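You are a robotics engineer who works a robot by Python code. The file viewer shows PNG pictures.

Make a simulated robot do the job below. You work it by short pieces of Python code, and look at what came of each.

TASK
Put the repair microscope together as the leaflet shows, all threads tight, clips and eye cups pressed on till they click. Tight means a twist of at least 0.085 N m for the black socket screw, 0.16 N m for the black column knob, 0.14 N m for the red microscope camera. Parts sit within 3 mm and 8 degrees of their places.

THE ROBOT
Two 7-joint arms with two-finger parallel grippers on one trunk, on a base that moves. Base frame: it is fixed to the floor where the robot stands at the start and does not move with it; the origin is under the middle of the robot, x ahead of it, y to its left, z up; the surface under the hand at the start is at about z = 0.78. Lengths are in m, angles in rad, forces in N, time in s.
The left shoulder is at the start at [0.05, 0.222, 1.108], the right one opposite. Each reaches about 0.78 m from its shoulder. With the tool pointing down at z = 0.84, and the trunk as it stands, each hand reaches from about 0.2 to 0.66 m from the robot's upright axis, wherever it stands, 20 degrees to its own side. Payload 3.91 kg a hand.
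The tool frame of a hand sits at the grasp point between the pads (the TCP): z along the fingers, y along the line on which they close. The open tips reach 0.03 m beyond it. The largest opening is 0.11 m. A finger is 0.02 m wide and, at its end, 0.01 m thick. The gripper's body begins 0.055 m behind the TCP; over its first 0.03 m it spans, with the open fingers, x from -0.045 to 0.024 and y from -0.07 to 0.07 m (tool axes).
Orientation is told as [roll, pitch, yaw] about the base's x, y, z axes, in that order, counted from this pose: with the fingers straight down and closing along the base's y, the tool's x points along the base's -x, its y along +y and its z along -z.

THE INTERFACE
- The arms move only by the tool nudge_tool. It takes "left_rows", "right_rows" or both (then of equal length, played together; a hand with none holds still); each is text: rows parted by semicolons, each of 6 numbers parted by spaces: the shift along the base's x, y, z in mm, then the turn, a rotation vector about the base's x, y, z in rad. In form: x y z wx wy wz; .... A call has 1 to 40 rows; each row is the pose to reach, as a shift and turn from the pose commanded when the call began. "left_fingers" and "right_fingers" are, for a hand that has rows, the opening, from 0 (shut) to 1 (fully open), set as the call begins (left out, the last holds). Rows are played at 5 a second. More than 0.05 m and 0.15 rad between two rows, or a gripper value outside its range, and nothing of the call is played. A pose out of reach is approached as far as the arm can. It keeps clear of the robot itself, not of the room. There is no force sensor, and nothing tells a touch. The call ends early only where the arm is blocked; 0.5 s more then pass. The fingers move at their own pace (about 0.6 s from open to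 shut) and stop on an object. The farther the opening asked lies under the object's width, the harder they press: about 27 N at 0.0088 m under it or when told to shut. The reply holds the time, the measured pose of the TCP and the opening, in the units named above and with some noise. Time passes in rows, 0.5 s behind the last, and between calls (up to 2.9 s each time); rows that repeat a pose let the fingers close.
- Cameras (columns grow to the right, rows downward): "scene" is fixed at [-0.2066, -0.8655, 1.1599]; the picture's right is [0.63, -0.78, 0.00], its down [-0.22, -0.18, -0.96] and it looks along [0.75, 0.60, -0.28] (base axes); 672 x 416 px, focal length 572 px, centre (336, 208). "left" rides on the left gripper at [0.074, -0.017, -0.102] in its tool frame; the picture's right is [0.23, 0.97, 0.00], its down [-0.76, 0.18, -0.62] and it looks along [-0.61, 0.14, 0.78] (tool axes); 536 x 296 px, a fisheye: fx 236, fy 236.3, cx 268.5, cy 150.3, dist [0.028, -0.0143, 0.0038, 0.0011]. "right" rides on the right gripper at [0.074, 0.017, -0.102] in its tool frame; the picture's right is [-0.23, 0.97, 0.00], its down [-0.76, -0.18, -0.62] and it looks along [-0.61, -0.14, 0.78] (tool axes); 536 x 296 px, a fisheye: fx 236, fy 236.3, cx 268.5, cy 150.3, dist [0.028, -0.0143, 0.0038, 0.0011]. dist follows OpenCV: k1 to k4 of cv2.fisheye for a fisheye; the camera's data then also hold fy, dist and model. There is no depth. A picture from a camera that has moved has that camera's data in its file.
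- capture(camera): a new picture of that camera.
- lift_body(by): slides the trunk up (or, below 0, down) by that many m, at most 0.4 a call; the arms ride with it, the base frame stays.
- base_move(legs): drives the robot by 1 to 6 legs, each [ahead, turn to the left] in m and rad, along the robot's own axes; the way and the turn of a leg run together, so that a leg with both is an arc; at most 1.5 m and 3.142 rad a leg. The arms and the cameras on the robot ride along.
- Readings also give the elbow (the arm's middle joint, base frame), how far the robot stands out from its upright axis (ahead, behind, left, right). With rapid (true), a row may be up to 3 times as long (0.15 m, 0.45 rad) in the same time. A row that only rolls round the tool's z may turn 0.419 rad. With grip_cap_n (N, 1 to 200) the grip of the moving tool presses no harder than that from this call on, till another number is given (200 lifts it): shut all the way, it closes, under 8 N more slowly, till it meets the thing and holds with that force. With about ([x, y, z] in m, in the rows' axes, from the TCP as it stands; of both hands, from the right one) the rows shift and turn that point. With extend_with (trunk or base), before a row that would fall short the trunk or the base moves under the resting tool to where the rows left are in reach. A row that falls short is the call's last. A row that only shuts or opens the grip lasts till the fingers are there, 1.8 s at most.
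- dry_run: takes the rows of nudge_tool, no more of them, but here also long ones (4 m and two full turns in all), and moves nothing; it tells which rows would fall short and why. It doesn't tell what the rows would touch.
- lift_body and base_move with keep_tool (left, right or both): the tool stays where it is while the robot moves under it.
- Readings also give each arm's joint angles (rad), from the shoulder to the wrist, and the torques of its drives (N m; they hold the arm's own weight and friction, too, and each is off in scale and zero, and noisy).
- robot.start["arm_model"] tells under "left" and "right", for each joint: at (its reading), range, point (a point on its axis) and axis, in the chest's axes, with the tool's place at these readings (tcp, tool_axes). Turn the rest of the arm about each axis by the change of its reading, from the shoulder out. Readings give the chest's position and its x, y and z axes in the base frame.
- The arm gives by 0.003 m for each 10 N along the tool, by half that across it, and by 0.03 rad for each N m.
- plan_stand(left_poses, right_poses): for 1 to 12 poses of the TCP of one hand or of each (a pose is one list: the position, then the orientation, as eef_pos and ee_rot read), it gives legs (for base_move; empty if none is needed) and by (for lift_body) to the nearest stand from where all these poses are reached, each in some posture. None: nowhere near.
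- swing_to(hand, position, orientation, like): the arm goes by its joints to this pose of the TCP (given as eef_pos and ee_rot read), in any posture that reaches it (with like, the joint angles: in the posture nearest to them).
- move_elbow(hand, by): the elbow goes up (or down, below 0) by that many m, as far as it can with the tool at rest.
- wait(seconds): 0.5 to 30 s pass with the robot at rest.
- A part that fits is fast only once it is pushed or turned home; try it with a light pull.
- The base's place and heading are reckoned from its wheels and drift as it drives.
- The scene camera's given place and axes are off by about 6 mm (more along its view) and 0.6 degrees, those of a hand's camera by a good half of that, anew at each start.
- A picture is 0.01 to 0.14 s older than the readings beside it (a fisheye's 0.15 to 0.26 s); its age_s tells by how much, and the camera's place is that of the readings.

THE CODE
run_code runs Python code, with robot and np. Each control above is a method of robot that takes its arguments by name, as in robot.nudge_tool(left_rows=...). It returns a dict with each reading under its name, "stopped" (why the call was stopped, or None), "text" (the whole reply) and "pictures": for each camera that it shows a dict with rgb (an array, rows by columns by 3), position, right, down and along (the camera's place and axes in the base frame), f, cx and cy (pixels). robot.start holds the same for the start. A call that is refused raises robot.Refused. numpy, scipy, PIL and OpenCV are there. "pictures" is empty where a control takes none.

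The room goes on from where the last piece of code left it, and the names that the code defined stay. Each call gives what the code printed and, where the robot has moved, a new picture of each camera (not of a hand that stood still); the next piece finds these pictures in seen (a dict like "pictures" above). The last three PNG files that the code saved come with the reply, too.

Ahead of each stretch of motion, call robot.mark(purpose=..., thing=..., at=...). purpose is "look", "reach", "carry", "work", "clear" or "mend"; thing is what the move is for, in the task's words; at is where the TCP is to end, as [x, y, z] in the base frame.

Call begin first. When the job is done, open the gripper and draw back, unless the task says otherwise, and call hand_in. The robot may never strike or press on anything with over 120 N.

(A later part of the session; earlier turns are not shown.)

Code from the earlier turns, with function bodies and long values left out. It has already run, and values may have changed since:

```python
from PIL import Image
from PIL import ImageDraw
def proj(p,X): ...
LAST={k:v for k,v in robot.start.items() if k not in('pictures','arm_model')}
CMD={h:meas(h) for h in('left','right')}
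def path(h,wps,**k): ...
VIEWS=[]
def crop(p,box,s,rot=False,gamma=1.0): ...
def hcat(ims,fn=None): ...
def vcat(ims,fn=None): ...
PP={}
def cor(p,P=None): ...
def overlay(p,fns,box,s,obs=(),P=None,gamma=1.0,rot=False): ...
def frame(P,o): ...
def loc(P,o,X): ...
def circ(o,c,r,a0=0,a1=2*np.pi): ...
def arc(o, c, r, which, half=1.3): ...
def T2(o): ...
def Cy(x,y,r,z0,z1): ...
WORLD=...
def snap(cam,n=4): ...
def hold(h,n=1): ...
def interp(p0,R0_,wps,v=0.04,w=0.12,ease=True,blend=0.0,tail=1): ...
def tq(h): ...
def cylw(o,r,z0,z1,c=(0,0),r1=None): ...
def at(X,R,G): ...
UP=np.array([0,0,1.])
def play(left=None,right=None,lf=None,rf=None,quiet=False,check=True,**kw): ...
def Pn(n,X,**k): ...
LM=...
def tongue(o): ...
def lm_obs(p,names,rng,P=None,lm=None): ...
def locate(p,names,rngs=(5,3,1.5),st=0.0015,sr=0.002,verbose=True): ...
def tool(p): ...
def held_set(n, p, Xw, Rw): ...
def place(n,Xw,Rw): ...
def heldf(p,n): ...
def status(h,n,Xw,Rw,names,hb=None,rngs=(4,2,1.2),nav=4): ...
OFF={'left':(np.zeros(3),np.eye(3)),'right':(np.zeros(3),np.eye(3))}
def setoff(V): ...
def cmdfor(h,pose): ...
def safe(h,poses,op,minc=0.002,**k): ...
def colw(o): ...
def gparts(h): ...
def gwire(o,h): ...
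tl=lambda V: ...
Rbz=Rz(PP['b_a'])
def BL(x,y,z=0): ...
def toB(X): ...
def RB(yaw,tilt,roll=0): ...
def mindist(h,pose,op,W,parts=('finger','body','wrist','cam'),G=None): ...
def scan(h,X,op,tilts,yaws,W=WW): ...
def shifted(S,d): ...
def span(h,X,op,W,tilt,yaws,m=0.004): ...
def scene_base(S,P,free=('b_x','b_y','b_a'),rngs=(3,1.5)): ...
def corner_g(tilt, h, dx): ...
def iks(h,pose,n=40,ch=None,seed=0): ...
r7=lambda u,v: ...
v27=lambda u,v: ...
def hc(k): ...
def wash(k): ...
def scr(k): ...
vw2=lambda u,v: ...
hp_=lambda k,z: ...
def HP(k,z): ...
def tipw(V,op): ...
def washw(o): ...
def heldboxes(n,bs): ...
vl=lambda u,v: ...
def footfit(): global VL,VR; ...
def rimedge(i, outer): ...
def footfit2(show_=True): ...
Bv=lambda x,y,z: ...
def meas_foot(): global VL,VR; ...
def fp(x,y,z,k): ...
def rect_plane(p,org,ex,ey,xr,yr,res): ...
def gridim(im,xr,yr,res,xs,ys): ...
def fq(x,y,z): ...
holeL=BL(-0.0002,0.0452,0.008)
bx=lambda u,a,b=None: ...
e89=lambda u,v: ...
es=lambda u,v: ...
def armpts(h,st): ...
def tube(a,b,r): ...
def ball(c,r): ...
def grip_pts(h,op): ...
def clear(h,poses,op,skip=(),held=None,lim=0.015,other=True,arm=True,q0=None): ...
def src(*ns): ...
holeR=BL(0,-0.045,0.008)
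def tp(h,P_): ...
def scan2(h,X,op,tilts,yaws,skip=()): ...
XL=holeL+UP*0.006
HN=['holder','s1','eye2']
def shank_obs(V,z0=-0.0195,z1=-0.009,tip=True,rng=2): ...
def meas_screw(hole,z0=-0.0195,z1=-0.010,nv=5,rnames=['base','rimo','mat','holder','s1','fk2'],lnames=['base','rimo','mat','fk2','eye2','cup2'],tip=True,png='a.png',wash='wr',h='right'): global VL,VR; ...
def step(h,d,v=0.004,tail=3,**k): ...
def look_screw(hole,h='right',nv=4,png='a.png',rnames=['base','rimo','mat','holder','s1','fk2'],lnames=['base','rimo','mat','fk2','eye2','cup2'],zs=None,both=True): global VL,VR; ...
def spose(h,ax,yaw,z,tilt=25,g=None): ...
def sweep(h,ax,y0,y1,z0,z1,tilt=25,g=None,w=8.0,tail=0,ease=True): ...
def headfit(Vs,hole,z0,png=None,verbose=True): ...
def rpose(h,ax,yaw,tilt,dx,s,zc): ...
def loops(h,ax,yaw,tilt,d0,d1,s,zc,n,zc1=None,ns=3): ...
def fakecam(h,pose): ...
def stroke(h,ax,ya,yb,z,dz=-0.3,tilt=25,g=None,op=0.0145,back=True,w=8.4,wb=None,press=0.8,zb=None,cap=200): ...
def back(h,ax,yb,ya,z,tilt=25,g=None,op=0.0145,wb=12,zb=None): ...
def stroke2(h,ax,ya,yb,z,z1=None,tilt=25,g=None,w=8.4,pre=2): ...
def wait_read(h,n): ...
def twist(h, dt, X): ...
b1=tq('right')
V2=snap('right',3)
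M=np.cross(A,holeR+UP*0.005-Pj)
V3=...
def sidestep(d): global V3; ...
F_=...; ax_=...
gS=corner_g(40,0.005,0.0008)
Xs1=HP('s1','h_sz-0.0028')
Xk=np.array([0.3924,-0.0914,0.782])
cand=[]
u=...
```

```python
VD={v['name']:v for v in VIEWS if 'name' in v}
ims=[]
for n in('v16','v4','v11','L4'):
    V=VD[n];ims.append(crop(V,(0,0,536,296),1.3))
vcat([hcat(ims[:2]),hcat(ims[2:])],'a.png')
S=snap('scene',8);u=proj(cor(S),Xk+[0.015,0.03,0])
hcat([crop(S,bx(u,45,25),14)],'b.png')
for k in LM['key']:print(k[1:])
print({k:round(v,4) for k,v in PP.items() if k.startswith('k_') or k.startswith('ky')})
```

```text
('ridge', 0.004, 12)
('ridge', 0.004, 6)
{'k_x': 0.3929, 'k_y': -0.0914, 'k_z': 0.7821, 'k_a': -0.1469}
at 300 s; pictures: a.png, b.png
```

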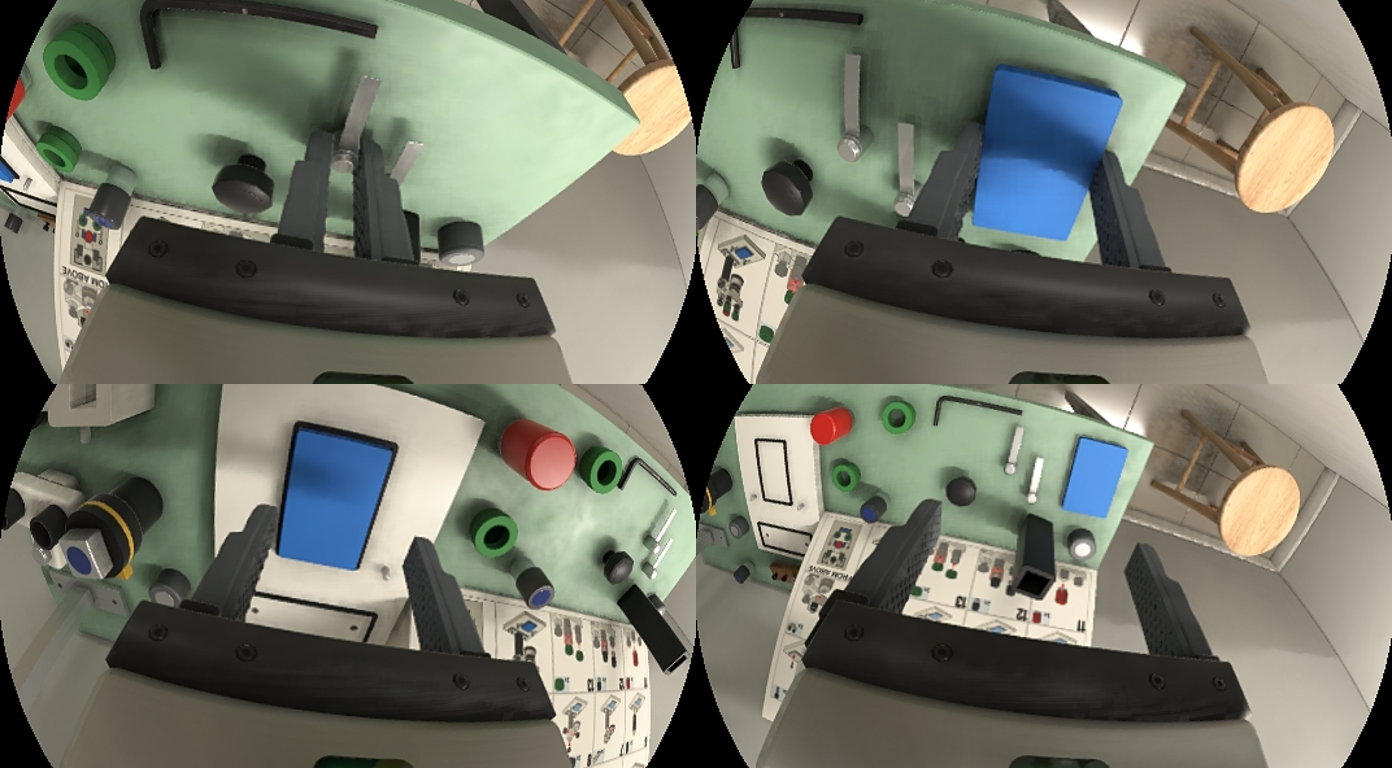

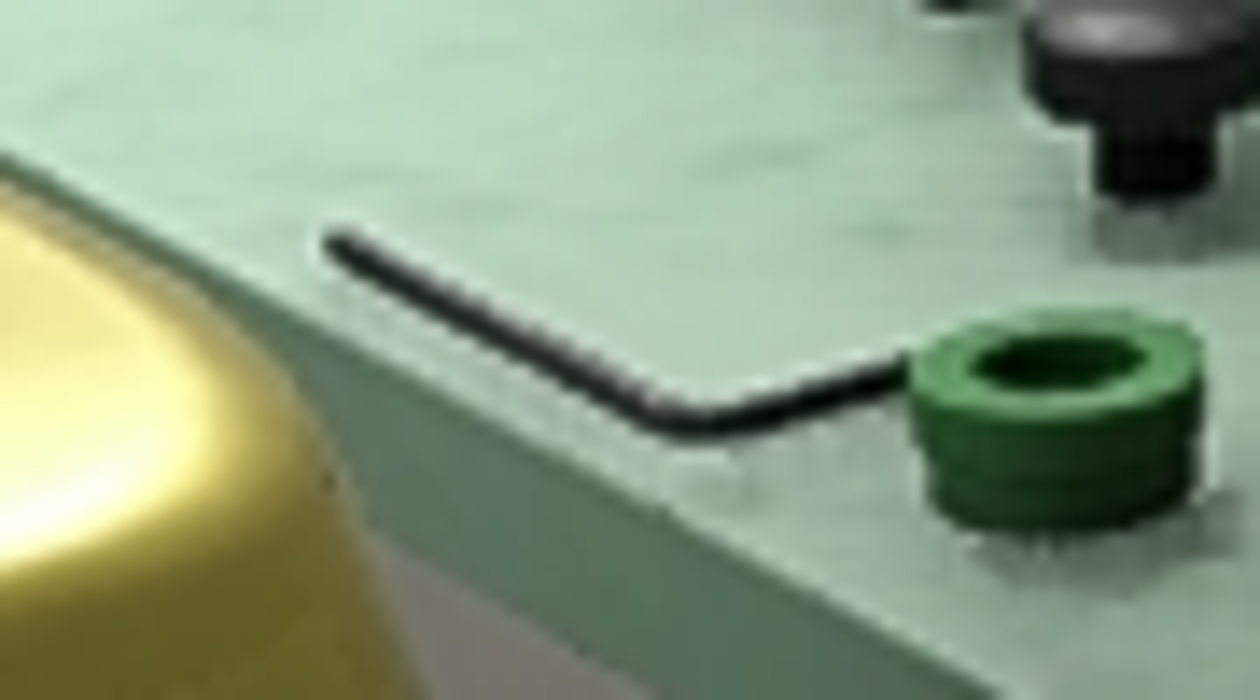

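```python
V=VD['v16']
hcat([crop(V,(95,0,305,60),6.5,gamma=0.5)],'a.png')
# rectify the leaflet's step 5 from the best available views
A0=BL(-0.0507,0.0845,-0.018);A1=BL(0.0889,0.083,0.2375);ey=Rbz[:,1];eu=(A1-A0)/np.linalg.norm(A1-A0)
def rect_view(V,y0,y1,u0,u1,px=0.0002):
    ys=np.arange(y1,y0,-px);us=np.arange(u1,u0,-px);X=A0+ys[None,:,None]*ey+us[:,None,None]*eu
    uv=proj(cor(V),X)-0.5;import cv2
    return Image.fromarray(cv2.remap(V['rgb'],uv[...,0].astype(np.float32),uv[...,1].astype(np.float32),cv2.INTER_CUBIC))
Xc=A0+0.045*ey+0.225*eu;cand=[]
for V in VIEWS:
    if V.get('cam') in('left','right') and 'name' in V:
        q=cor(V);u=proj(q,Xc);d=np.linalg.norm(q['position']-Xc);n_=np.cross(eu,ey);cs=abs((q['position']-Xc)@n_)/d
        if 30<u[0]<510 and 10<u[1]<190 and (q['position']-Xc)@n_*((BL(-1,0,0)-Xc)@n_)>0:cand.append((round(d/cs**.5,3),V['name'],V['cam'],np.round(u)))
print(sorted(cand)[:8])
hcat([rect_view(S,0,0.11,0.16,0.28)]+[rect_view(VD[c[1]],0,0.11,0.16,0.28) for c in sorted(cand)[:2]],'b.png')
```

```text
[(np.float64(0.215), 'v60', 'right', array([456., 170.])), (np.float64(0.215), 'v70', 'right', array([453., 172.])), (np.float64(0.215), 'v81', 'right', array([457., 176.])), (np.float64(0.216), 'v55', 'right', array([452., 170.])), (np.float64(0.216), 'v62', 'right', array([455., 171.])), (np.float64(0.216), 'v72', 'right', array([455., 172.])), (np.float64(0.216), 'v76', 'right', array([456., 172.])), (np.float64(0.217), 'v68', 'right', array([454., 172.]))]
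at 300 s; pictures: a.png, b.png
```

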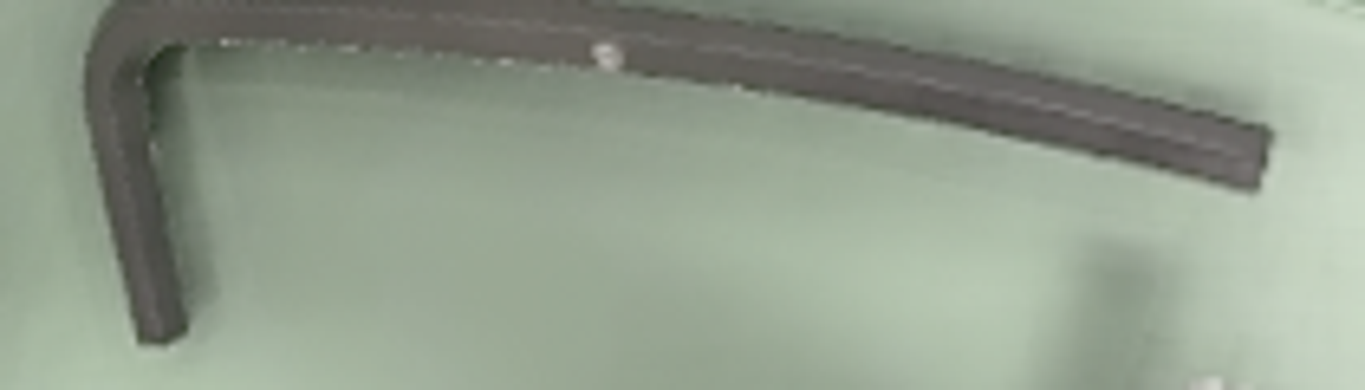

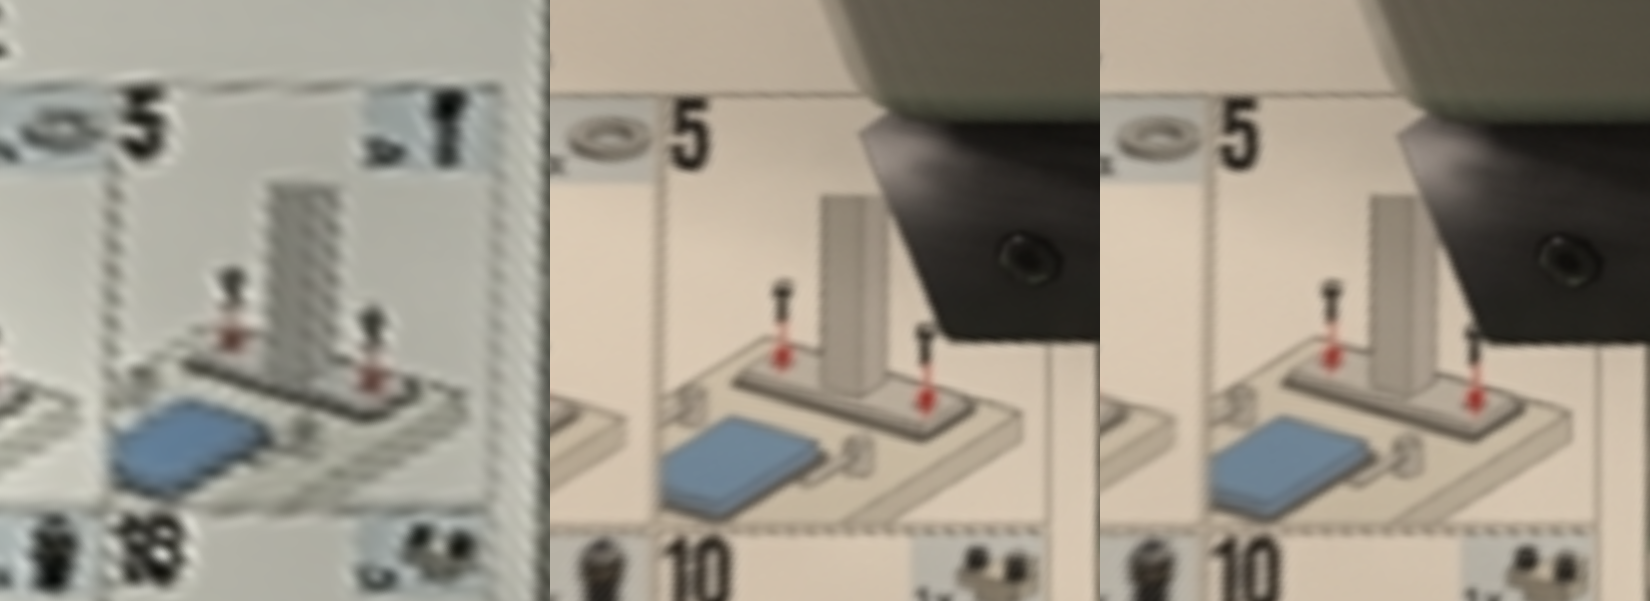

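```python
OFF['right']=(np.array([-0.0011,-0.0005,-0.0009]),np.eye(3))
Rs=RB(65,40);fin=at(Xs1,Rs,gS);p0,R_=CMD['right']
wps=[(p0+Bv(3,-2,14),R_),cmdfor('right',at(Xs1+Bv(-30,-18,22),RB(72,36),gS)),cmdfor('right',(fin[0]+UP*0.010,fin[1]))]
P_=path('right',wps,v=0.022,w=0.1,blend=0.008,tail=3)
safe('right',tp('right',P_),0.0145,skip=('washR','scrR'),minc=0.003)
robot.mark(purpose='reach',thing='black socket screw',at=[float(x) for x in fin[0]])
play(right=P_,rf=0.0145/0.11);print(tq('right'))
VR=snap('right',4)
locate(VR,HN+['base','rimo']);setoff(VR);t,R=tool(VR);print('head in tool',np.round((Xs1-t)@R*1000,1),'hand-goal',np.round((t-fin[0])@Rbz*1000,1))
u=proj(cor(VR),Xs1)
Pn('ss',HP('s1','h_sz'),rx=0,ry=0)
hcat([crop(VR,bx(u,50,35),7,gamma=0.6),overlay(VR,cylw('ss','s_r','-s_h',0)+tipw(VR,0.0152),bx(u,50,35),7,gamma=0.6)],'a.png')
```

```text
right 11 rows; near: finger-s1 3.4@7, finger-column 12.8@0, finger-holder 14.9@7 | ik err 0.0000 margin 0.68 q_end [ 0.92  0.63 -1.27  1.28  1.55 -0.73 -0.71]
right pos [ 0.6622 -0.4133  0.8362] rpy(deg) [  0.1 -39.9  56.6] open 0.0152 err mm [-1.6  0.6 -0.1] deg [-0.05  0.14  0.08] q [ 1.27  0.62 -1.87  1.27  2.03 -0.45 -0.82]
[14.8   1.75  5.3   1.37  0.23  0.53 -0.06]
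v145 right exact [ 0.6641 -0.4136  0.8349] rpy [ -0.02 -39.89  56.62] err mm [ 0.27  0.3  -1.4 ] deg [-0.1   0.05  0.06] open 0.0152
n 150 mad px 0.35 v145_tx=-0.9(0.1) v145_rx=2.4(0.6) v145_ty=-1.4(0.1) v145_ry=1.0(0.9) v145_tz=-0.2(0.1) v145_rz=-0.8(0.6)
head in tool [12.1  0.7 33.6] hand-goal [ 0.6 -0.5  9.5]
at 303 s; pictures: scene, right, a.png
```

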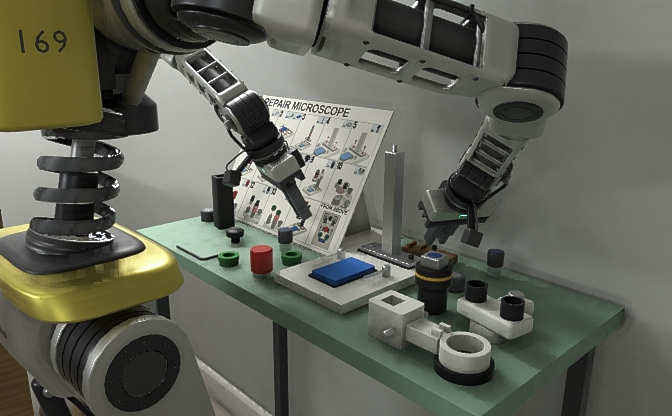

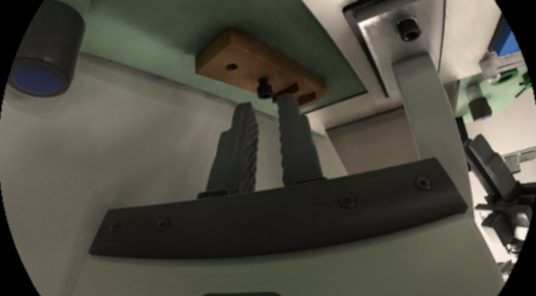

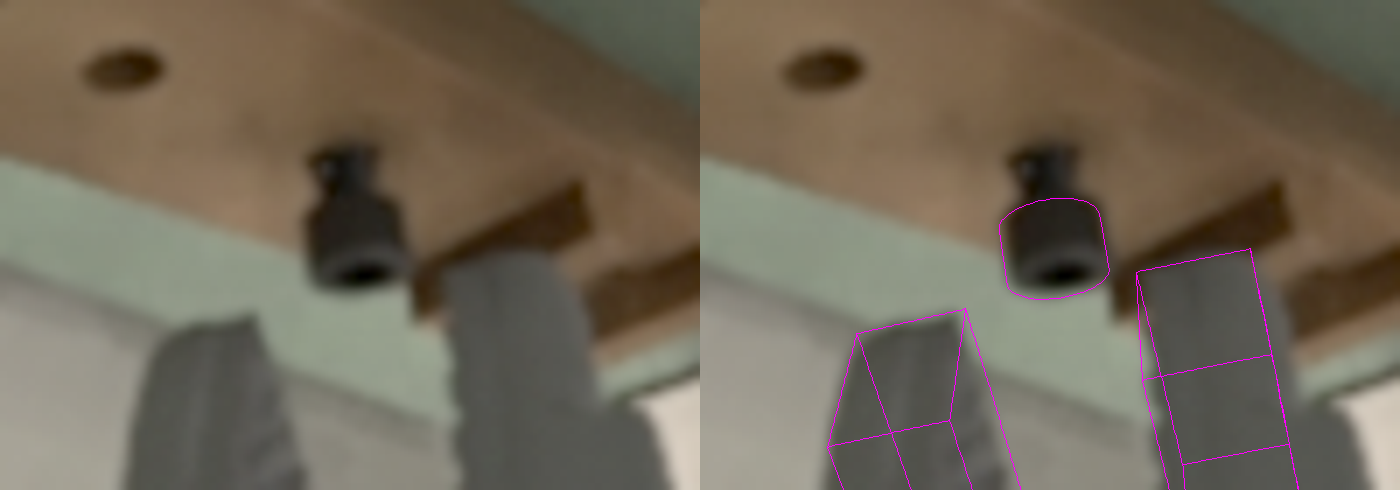

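```python
c=cmdfor('right',fin)
play(right=path('right',[c],v=0.006,tail=2))
V=snap('right',3);locate(V,['holder','eye2','base','rimo']);t,R=tool(V);e=(Xs1-t)@R-gS;print('head in tool - goal',np.round(e*1000,1))
u=proj(cor(V),Xs1)
ims=[overlay(V,cylw('ss','s_r','-s_h',0)+tipw(V,0.0158),bx(u,50,35),7,gamma=0.6)]
if abs(e[1])<0.0014 and abs(e[2])<0.0018 and abs(e[0])<0.0018:
    play(right=hold('right',1),rf=0,grip_cap_n=200)
    V2=snap('right',4);locate(V2,['holder','eye2','base','rimo']);t,R=tool(V2);print(np.round((Xs1-t)@R*1000,1),tq('right'))
    ims.append(overlay(V2,cylw('ss','s_r','-s_h',0)+tipw(V2,0.0098),bx(u,50,35),7,gamma=0.6))
hcat(ims,'a.png')
```

```text
right pos [ 0.6635 -0.4134  0.826 ] rpy(deg) [  0.1 -39.9  56.6] open 0.0152 err mm [ 0.2 -0.1 -0.9] deg [-0.02  0.24  0.09] q [ 1.24  0.61 -1.86  1.25  2.03 -0.45 -0.84]
v146 right exact [ 0.6642 -0.414   0.8254] rpy [  0.04 -39.87  56.43] err mm [ 0.93 -0.72 -1.5 ] deg [-0.06  0.2  -0.08] open 0.0152
n 129 mad px 0.25 v146_tx=-0.8(0.1) v146_rx=3.5(0.6) v146_ty=0.4(0.1) v146_ry=0.4(0.8) v146_tz=-0.6(0.1) v146_rz=3.5(0.6)
head in tool - goal [ 0.7 -0.5 -1.1]
right pos [ 0.6635 -0.4134  0.826 ] rpy(deg) [  0.1 -39.9  56.6] open 0.0085 err mm [ 0.2 -0.1 -0.9] deg [-0.02  0.24  0.09] q [ 1.24  0.61 -1.86  1.25  2.03 -0.45 -0.84]
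v147 right exact [ 0.6642 -0.414   0.8254] rpy [  0.04 -39.87  56.43] err mm [ 0.92 -0.71 -1.5 ] deg [-0.06  0.2  -0.07] open 0.0085
n 132 mad px 0.27 v147_tx=-0.8(0.1) v147_rx=2.5(0.6) v147_ty=0.4(0.1) v147_ry=1.1(0.8) v147_tz=-0.6(0.1) v147_rz=3.3(0.6)
[ 6.7 -0.4 25. ] [14.25  1.17  5.18  1.18  0.3   0.52 -0.05]
at 305 s; pictures: scene, right, a.png
```

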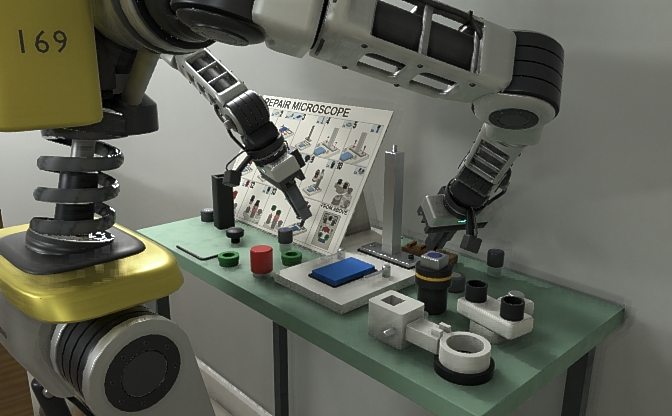

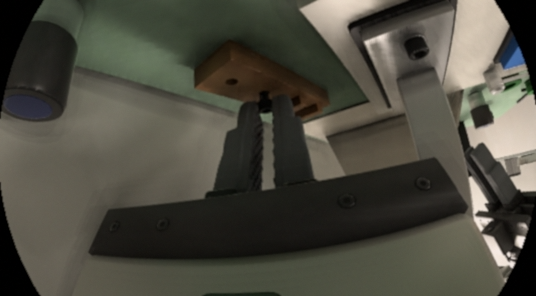

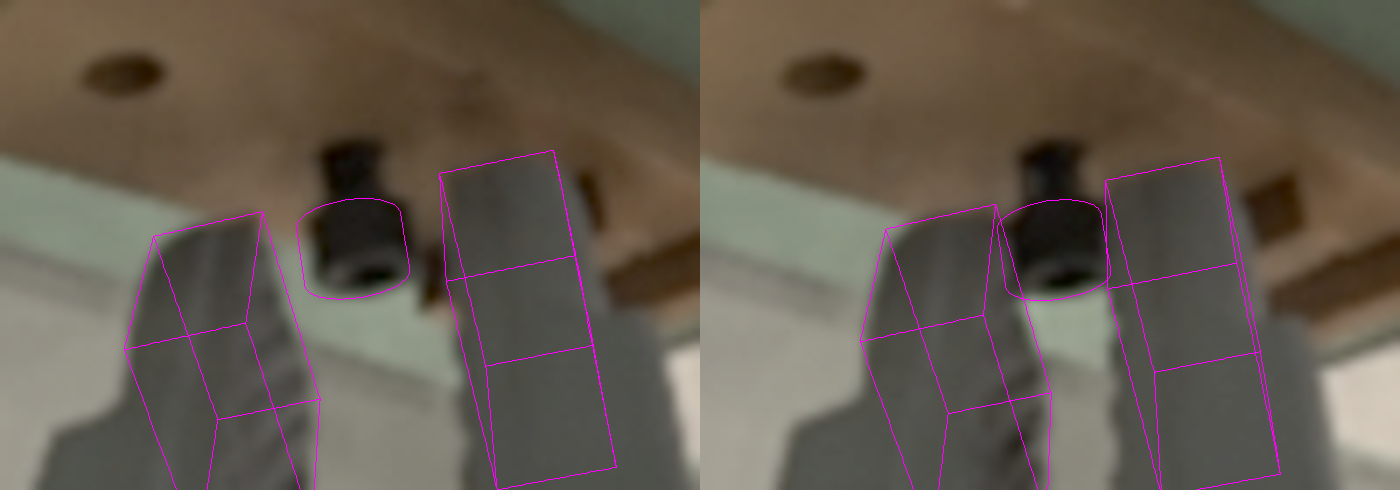

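```python
setoff(V2);WORLD.pop('s1');LM.pop('s1');HN=['holder','eye2']
gS2=np.array([0.0066,-0.0002,0.0252]);gS=gS2
Rh=RB(7,40);p0,R_=CMD['right'];Xh=holeL+UP*0.027
wps=[(p0+UP*0.03,R_),cmdfor('right',at(BL(0.06,-0.055,0.075),RB(58,40),gS)),cmdfor('right',at(BL(-0.005,-0.062,0.08),RB(38,40),gS)),cmdfor('right',at(BL(-0.05,-0.02,0.07),RB(18,40),gS)),cmdfor('right',at(BL(-0.035,0.042,0.05),RB(8,40),gS)),cmdfor('right',at(Xh+Bv(-4,0,5),Rh,gS)),cmdfor('right',at(Xh,Rh,gS))]
P_=path('right',[wps[0]],v=0.009,tail=0)
P_=P_[:-3]+interp(*P_[-4],wps,v=0.028,w=0.14,blend=0.014,tail=3)
safe('right',tp('right',P_),0.0085,minc=0.003,lim=0.02)
robot.mark(purpose='carry',thing='black socket screw',at=[float(x) for x in at(holeL+UP*0.009,Rh,gS)[0]])
play(right=P_);print(tq('right'))
VR=snap('right',4);VL=snap('left',6)
hcat([crop(VR,(0,0,536,296),2)],'a.png');hcat([crop(VL,(60,30,300,170),4.5)],'b.png')
```

```text
right 19 rows; near: finger-holder 8.1@0, body-column 9.2@15, finger-column 11.9@11, body-otherhand 15.8@14, body-wall 16.4@0, finger-table 19.6@0, finger-leaflet 19.8@15, finger-washL 19.9@15 | ik err 0.0000 margin 0.34 q_end [ 0.7   0.39 -1.29  1.82  0.12 -1.39  1.23]
right pos [ 0.5827 -0.3194  0.8603] rpy(deg) [  0.1 -40.1  -1.4] open 0.0085 err mm [-0.4 -1.8  2.3] deg [0.17 0.15 0.22] q [ 1.04  0.42 -1.68  1.83  0.3  -1.33  1.56]
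[11.93  0.35  5.17  3.46 -0.49  0.11 -0.08]
v148 right exact [ 0.5822 -0.3169  0.8583] rpy [  0.01 -40.25  -1.5 ] err mm [-0.83  0.72  0.28] deg [0.08 0.02 0.08] open 0.0085
v149 left exact [ 0.5398 -0.1871  0.8737] rpy [  0.37 -28.15 -26.26] err mm [-0.8   1.89  1.16] deg [ 0.23 -0.28  0.37] open 0.0146
at 309 s; pictures: scene, right, a.png, b.png
```

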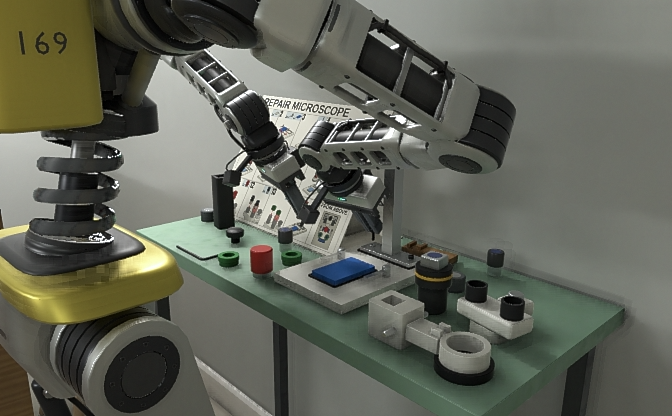

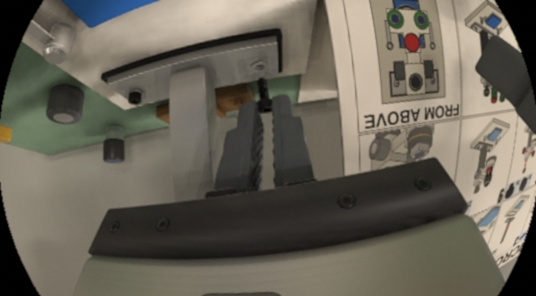

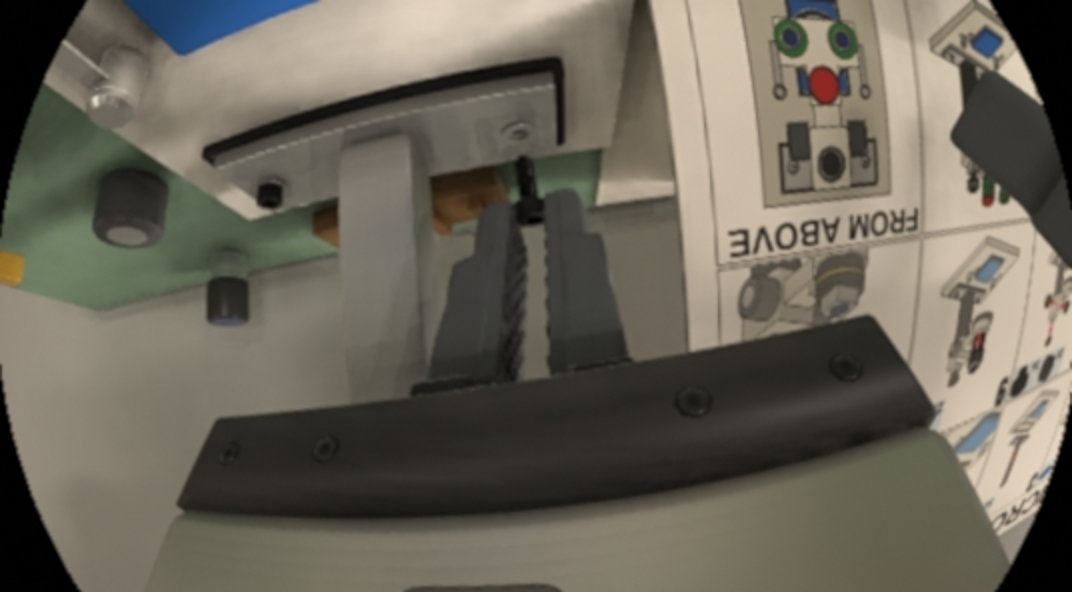

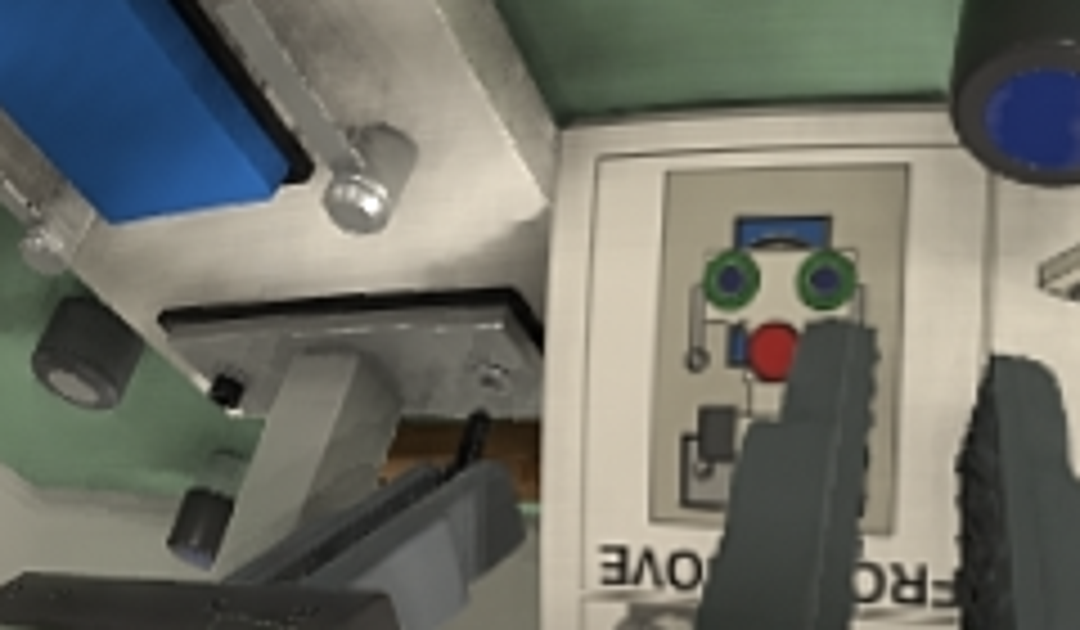

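```python
RN=['base','rimo','mat','fk2','eye2'];LN=['base','rimo','mat','fk2','eye2','eye1','cup2']
PP.update(wl_z=holeL[2]+0.0014);print(np.round((frame(PP,'wl')[0]-holeL)@Rbz*1000,2))
tip=meas_screw(holeL,z0=-0.0195,z1=-0.012,rnames=RN,lnames=LN,wash='wl')
VD={v['name']:v for v in VIEWS if 'name' in v}
ims=[]
for V in[VD['v98'],VD['v109'],VD['v133'],VD['v135'],VR,VL]:
    u=proj(cor(V),holeL+UP*0.001)
    a=crop(V,bx(u,14,12),16);arr=np.array(a).astype(float);lo,hi=np.percentile(arr,[8,99.5]);a=Image.fromarray(np.clip((arr-lo)/(hi-lo)*255,0,255).astype(np.uint8))
    d=ImageDraw.Draw(a);q=cor(V);b0=np.array(bx(u,14,12)[:2])
    for f in[circ('wl',(0,0,0),0.006),circ('wl',(0,0,0),0.0032),arc('wl',(0,0,-0.0014),0.006,'near',1.5)]:
        for p_ in (proj(q,f(PP,np.linspace(0,1,24),q))-b0)*16:d.ellipse([p_[0]-1.5,p_[1]-1.5,p_[0]+1.5,p_[1]+1.5],fill=(255,0,255))
    ims.append(a);print(V['name'],np.round(toB(q['position']),3))
vcat([hcat(ims[:3]),hcat(ims[3:])],'b.png')
```

```text
[ 0.2 -0.7  1.4]
v150 right exact [ 0.5822 -0.3169  0.8583] rpy [  0.01 -40.25  -1.5 ] err mm [-0.83  0.72  0.28] deg [0.08 0.02 0.08] open 0.0085
v151 left exact [ 0.5398 -0.1871  0.8737] rpy [  0.37 -28.15 -26.26] err mm [-0.8   1.89  1.16] deg [ 0.23 -0.28  0.37] open 0.0146
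head by hand - hole [ 0.1  -0.96 30.15] true-cmd [-0.34 -1.02  1.16]
n 42 mad px 0.15 ss_x=595.4(0.3) ss_y=-318.5(0.2) ss_z=838.2(0.1) ss_rx=0.8(15.4) ss_ry=2.4(19.0)
tip - hole [ 1.4  -0.29 11.33] head [ 1.45 -0.3  29.71] tilt [0.  0.1 0. ] tq [11.93  0.35  5.17  3.46 -0.49  0.11 -0.08]
v98 [-0.188  0.019  0.121]
v109 [-0.188  0.019  0.121]
v133 [-0.111 -0.075  0.103]
v135 [-0.112 -0.073  0.103]
v150 [-0.131  0.046  0.094]
v151 [-0.189  0.185  0.131]
at 309 s; pictures: a.png, b.png
```

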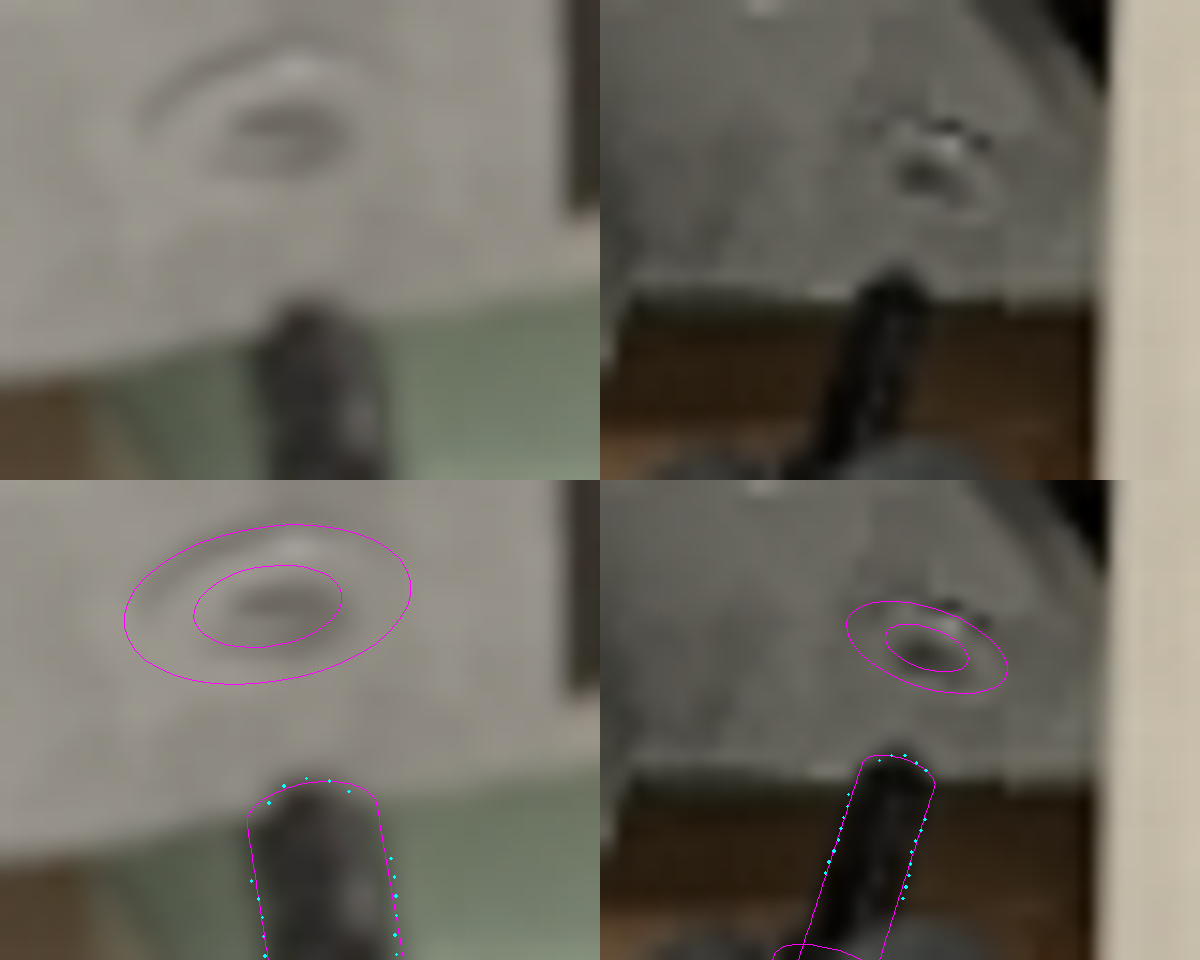

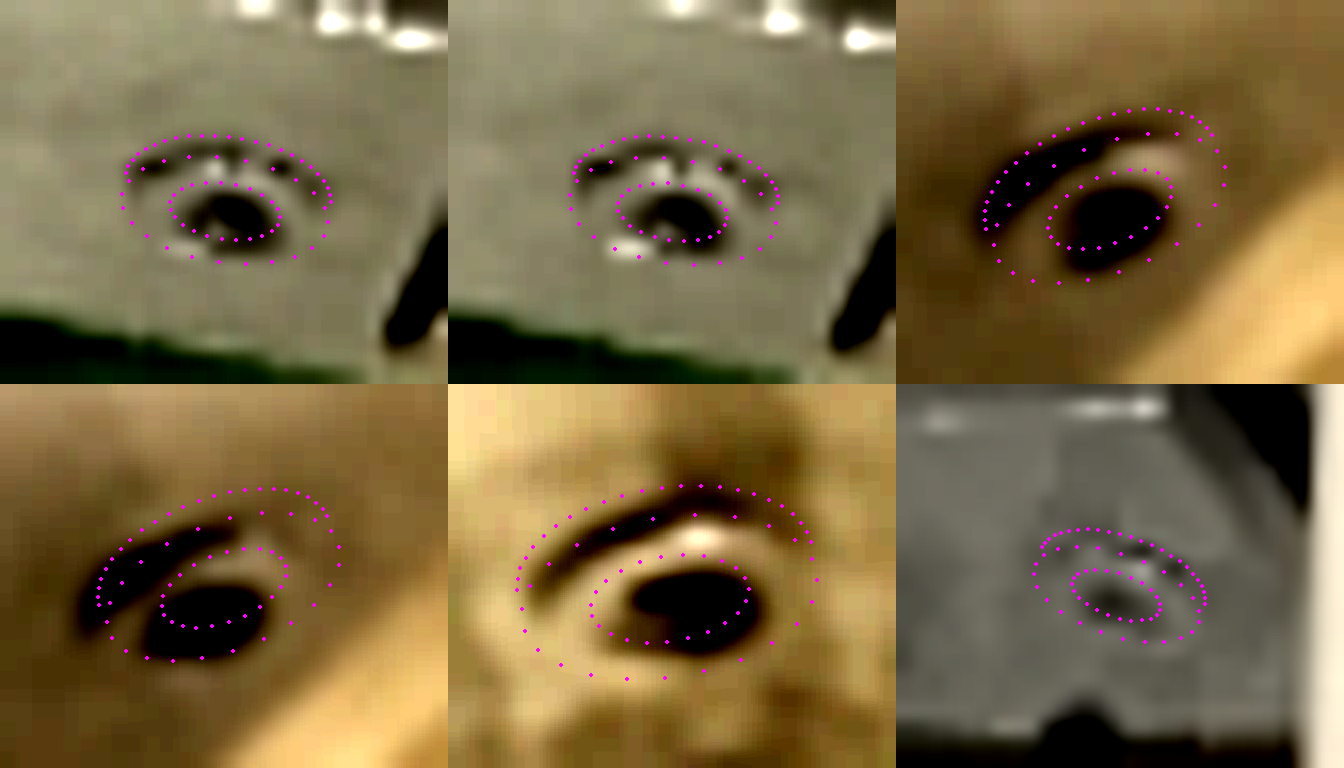

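```python
Pn('wl',holeL+Bv(0.6,-0.3,1.6))
t,R=tool(VR);gS2=(loc(PP,'ss',[0,0,-0.003])-t)@R;print(gS2)
step('right',(-0.7,0.0,-8.0))
tip=meas_screw(holeL,z0=-0.0195,z1=-0.012,rnames=RN,lnames=LN,wash='wl')
```

```text
[0.0058 0.0003 0.0265]
right pos [ 0.5826 -0.3168  0.85  ] rpy(deg) [  0.1 -40.1  -1.4] open 0.0085 err mm [0.2 0.7 0. ] deg [0.17 0.15 0.22] q [ 1.03  0.41 -1.69  1.81  0.28 -1.31  1.56]
v152 right exact [ 0.5814 -0.3164  0.8494] rpy [ -0.06 -40.2   -1.36] err mm [-0.93  1.09 -0.6 ] deg [0.03 0.06 0.18] open 0.0085
v153 left exact [ 0.5398 -0.1871  0.8737] rpy [  0.37 -28.15 -26.26] err mm [-0.81  1.9   1.15] deg [ 0.23 -0.28  0.37] open 0.0146
head by hand - hole [ 0.52 -0.29 20.59] true-cmd [-0.5  -0.98  0.07]
n 42 mad px 0.21 ss_x=594.4(0.3) ss_y=-318.5(0.2) ss_z=828.5(0.1) ss_rx=7.7(15.3) ss_ry=0.8(19.0)
tip - hole [ 0.38 -0.27  1.62] head [ 0.42 -0.41 20.01] tilt [0.4 0.1 0. ] tq [12.12 -0.52  5.08  3.41 -0.49  0.09 -0.07]
at 310 s; pictures: scene, right, a.png
```

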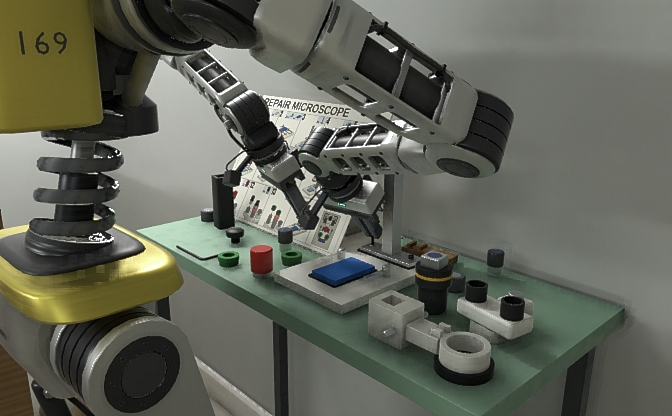

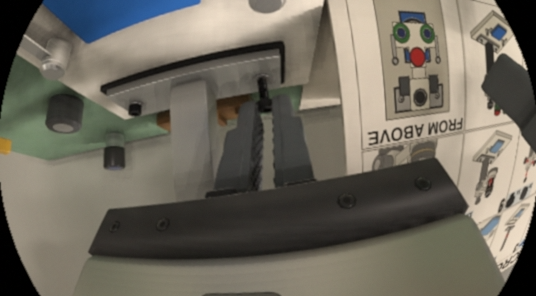

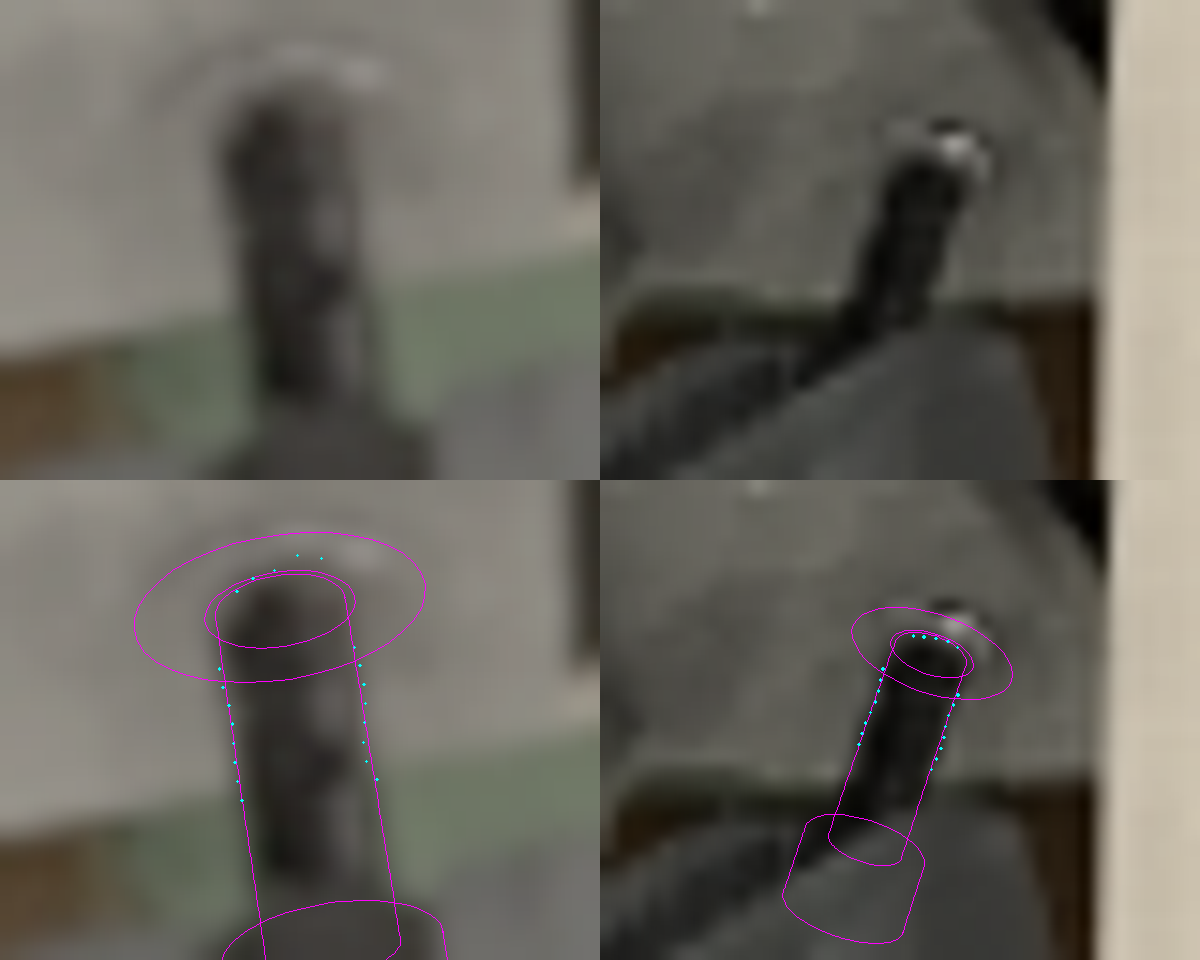

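```python
tq0=tq('right');p0,R_=CMD['right']
ps=[p0+Bv(*d) for d in[(0,0,-0.9),(0,0.1,-1.7),(-0.3,0.5,-2.2),(-0.3,0.5,-3.2),(-0.3,0.5,-4.4),(-0.3,0.5,-4.4),(-0.3,0.5,-4.4)]]
play(right=[(p,R_) for p in ps])
tip=meas_screw(holeL,z0=-0.0155,z1=-0.012,rnames=RN,lnames=LN,wash='wl',tip=False);print(twist('right',tq('right')-tq0,holeL))
```

```text
right pos [ 0.5823 -0.3167  0.8455] rpy(deg) [  0.1 -40.2  -1.6] open 0.0085 err mm [ 0.1  0.2 -0.1] deg [0.16 0.04 0.05] q [ 1.02  0.41 -1.69  1.8   0.27 -1.31  1.57]
v154 right exact [ 0.5817 -0.3179  0.8441] rpy [ -0.13 -40.22  -1.47] err mm [-0.46 -0.91 -1.55] deg [-0.03  0.05  0.02] open 0.0085
v155 left exact [ 0.5398 -0.1871  0.8737] rpy [  0.37 -28.15 -26.26] err mm [-0.81  1.9   1.15] deg [ 0.23 -0.28  0.37] open 0.0146
head by hand - hole [ 0.29  0.17 16.21] true-cmd [-0.47 -1.    0.07]
n 32 mad px 0.17 ss_x=594.4(0.3) ss_y=-317.8(0.3) ss_z=824.7(0.5) ss_rx=-12.1(18.6) ss_ry=0.7(19.7)
tip - hole [ 0.36  0.   -2.18] head [ 0.34  0.23 16.21] tilt [-0.7 -0.1  0. ] tq [11.62 -0.28  5.07  3.54 -0.5   0.06 -0.06]
(array([-0.2, -0.1,  0.1]), np.float64(0.014))
at 312 s; pictures: scene, right, a.png
```

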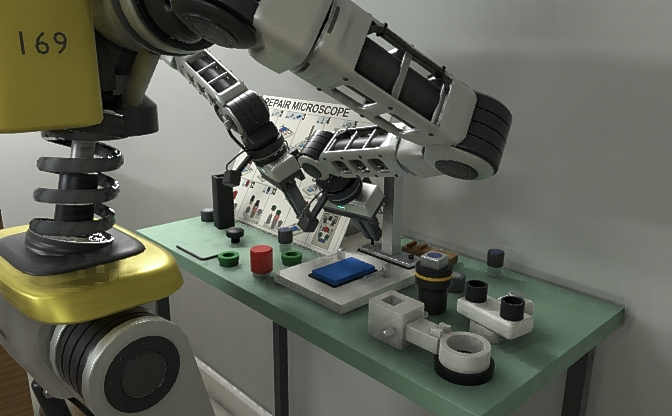

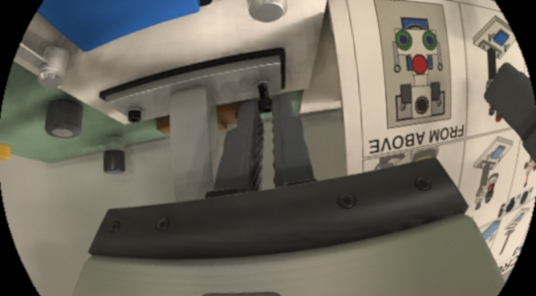

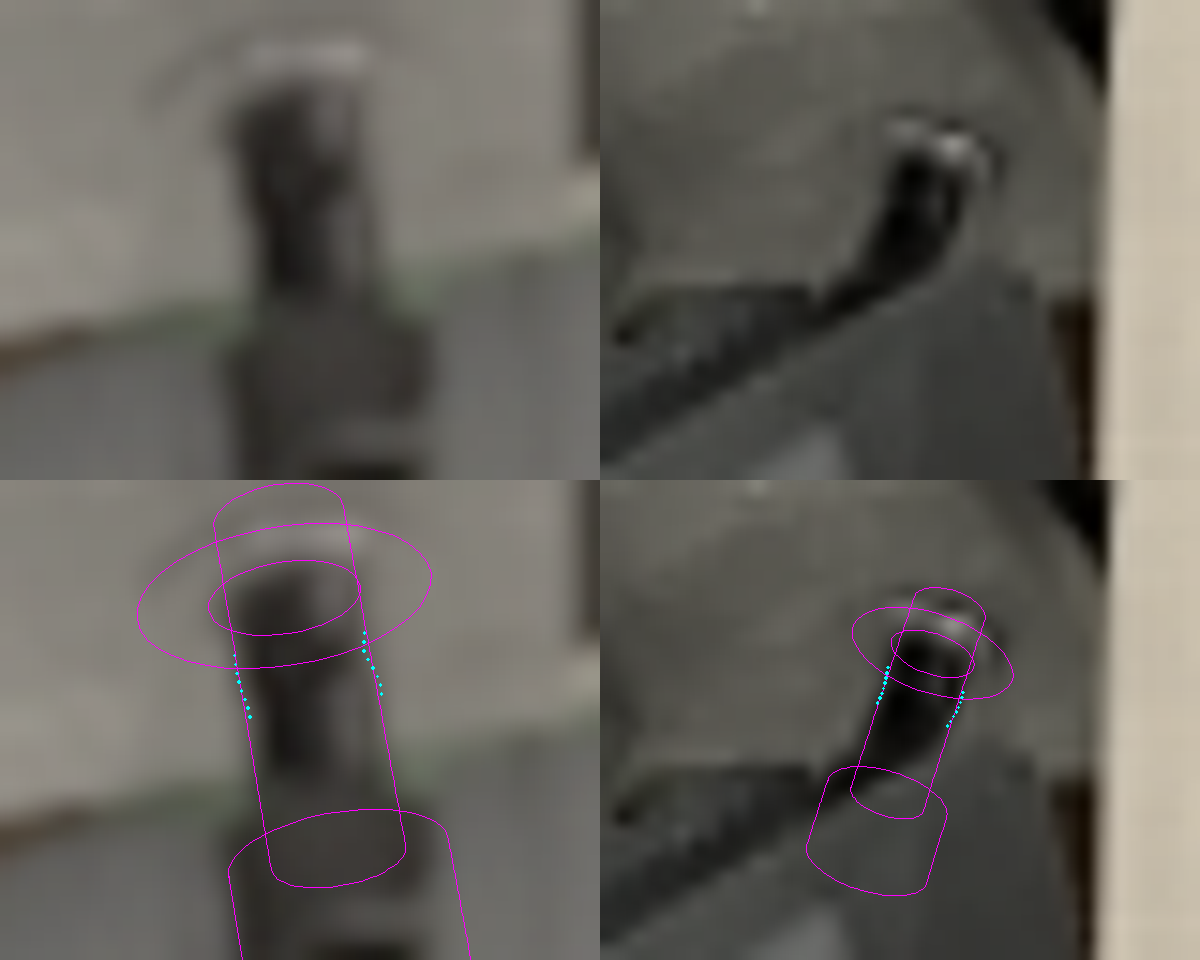

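```python
def scan3(h,hole,hgt,dx,tilts,yaws,op=0.005,hh=0.010):
    G=grip_pts(h,op);W=[s for n,ss in WORLD.items() if n not in('column','washL','washR','scrR') for s in ss]+WORLD['column'][1:]
    print('     ',' '.join('%4d'%y for y in yaws))
    for tl_ in tilts:
        g=corner_g(tl_,hh,dx)
        print('%4d:'%tl_,' '.join('%4d'%min(99,1000*mindist(h,at(hole+UP*hgt,RB(y,tl_),g),op,W,G=G)) for y in yaws))
print('short leg, left screw');scan3('right',holeL,0.036,0.017,[15,20,25,30,35],range(-80,60,10))
print('long leg, left screw');scan3('right',holeL,0.094,0.016,[5,10,15,20,25],range(-120,60,10))
print('short leg, right screw');scan3('right',holeR,0.036,0.017,[15,20,25,30],range(-20,190,10))
print('long leg, right screw');scan3('right',holeR,0.094,0.016,[10,15,20],range(-20,190,10))
```

```text
short leg, left screw
       -80  -70  -60  -50  -40  -30  -20  -10    0   10   20   30   40   50
  15:   -2   -2   -2   -2   -1    0    5    0   -6  -11  -10  -11  -11  -11
  20:   -2   -2   -2   -2   -1    7   10    7    1   -6   -9  -11  -11  -11
  25:   -2   -2   -2   -1    3   10   13   12    9    0   -6  -11  -11  -11
  30:   -2   -2   -2    0    5   10   15   14   11    8    0   -5  -11  -11
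  35:   -2   -2   -2    0    4   10   15   19   15   10    4    0   -5   -9
long leg, left screw
      -120 -110 -100  -90  -80  -70  -60  -50  -40  -30  -20  -10    0   10   20   30   40   50
   5:   -2   -1    0    0    0    0    0    0    0   -2   -6   -7   -8   -8   -9   -9  -10  -10
  10:   -2   -2    0   -2    0    4    4    3    3    3   -1   -4   -5   -7   -8   -9  -10  -11
  15:   -2   -2   -2   -2    0    5    8   10    9    9    4    0   -3   -5   -7   -8   -9  -10
  20:   -2   -2   -2   -2    0    6   11   17   15   14   12    6    0   -3   -6   -7   -9  -10
  25:   -2   -2   -2   -2    0    7   14   19   21   19   17   14    8    0   -3   -6   -8   -9
short leg, right screw
       -20  -10    0   10   20   30   40   50   60   70   80   90  100  110  120  130  140  150  160  170  180
  15:  -10  -11   -6    0    5    7    8    9   11   14   17   20   17   14   11    9    8    7    6    0   -5
  20:  -10   -6    1    7   11   12   13   16   19   23   26   29   26   23   19   16   13    9   -3  -10  -13
  25:   -6    0    9   12   14   17   20   24   26   27   30   32   30   27   26   24   15    0  -12  -20  -23
  30:    0    7   11   15   19   22   23   25   26   27   30   32   30   28   26   16    0  -12  -21  -29  -32
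long leg, right screw
       -20  -10    0   10   20   30   40   50   60   70   80   90  100  110  120  130  140  150  160  170  180
  10:   -8   -7   -5   -4   -1    3    4    4    4    5    8   11    8    5    4    4    4    3    0   -4   -5
  15:   -7   -6   -3    0    4    9   10   10   12   14   18   20   18   14   12   10   10    9    5    0   -3
  20:   -6   -3    0    6   12   14   15   17   20   23   27   29   27   23   20   17   15    9   -2   -9  -12
at 312 s; pictures: none, as the robot has not moved
```

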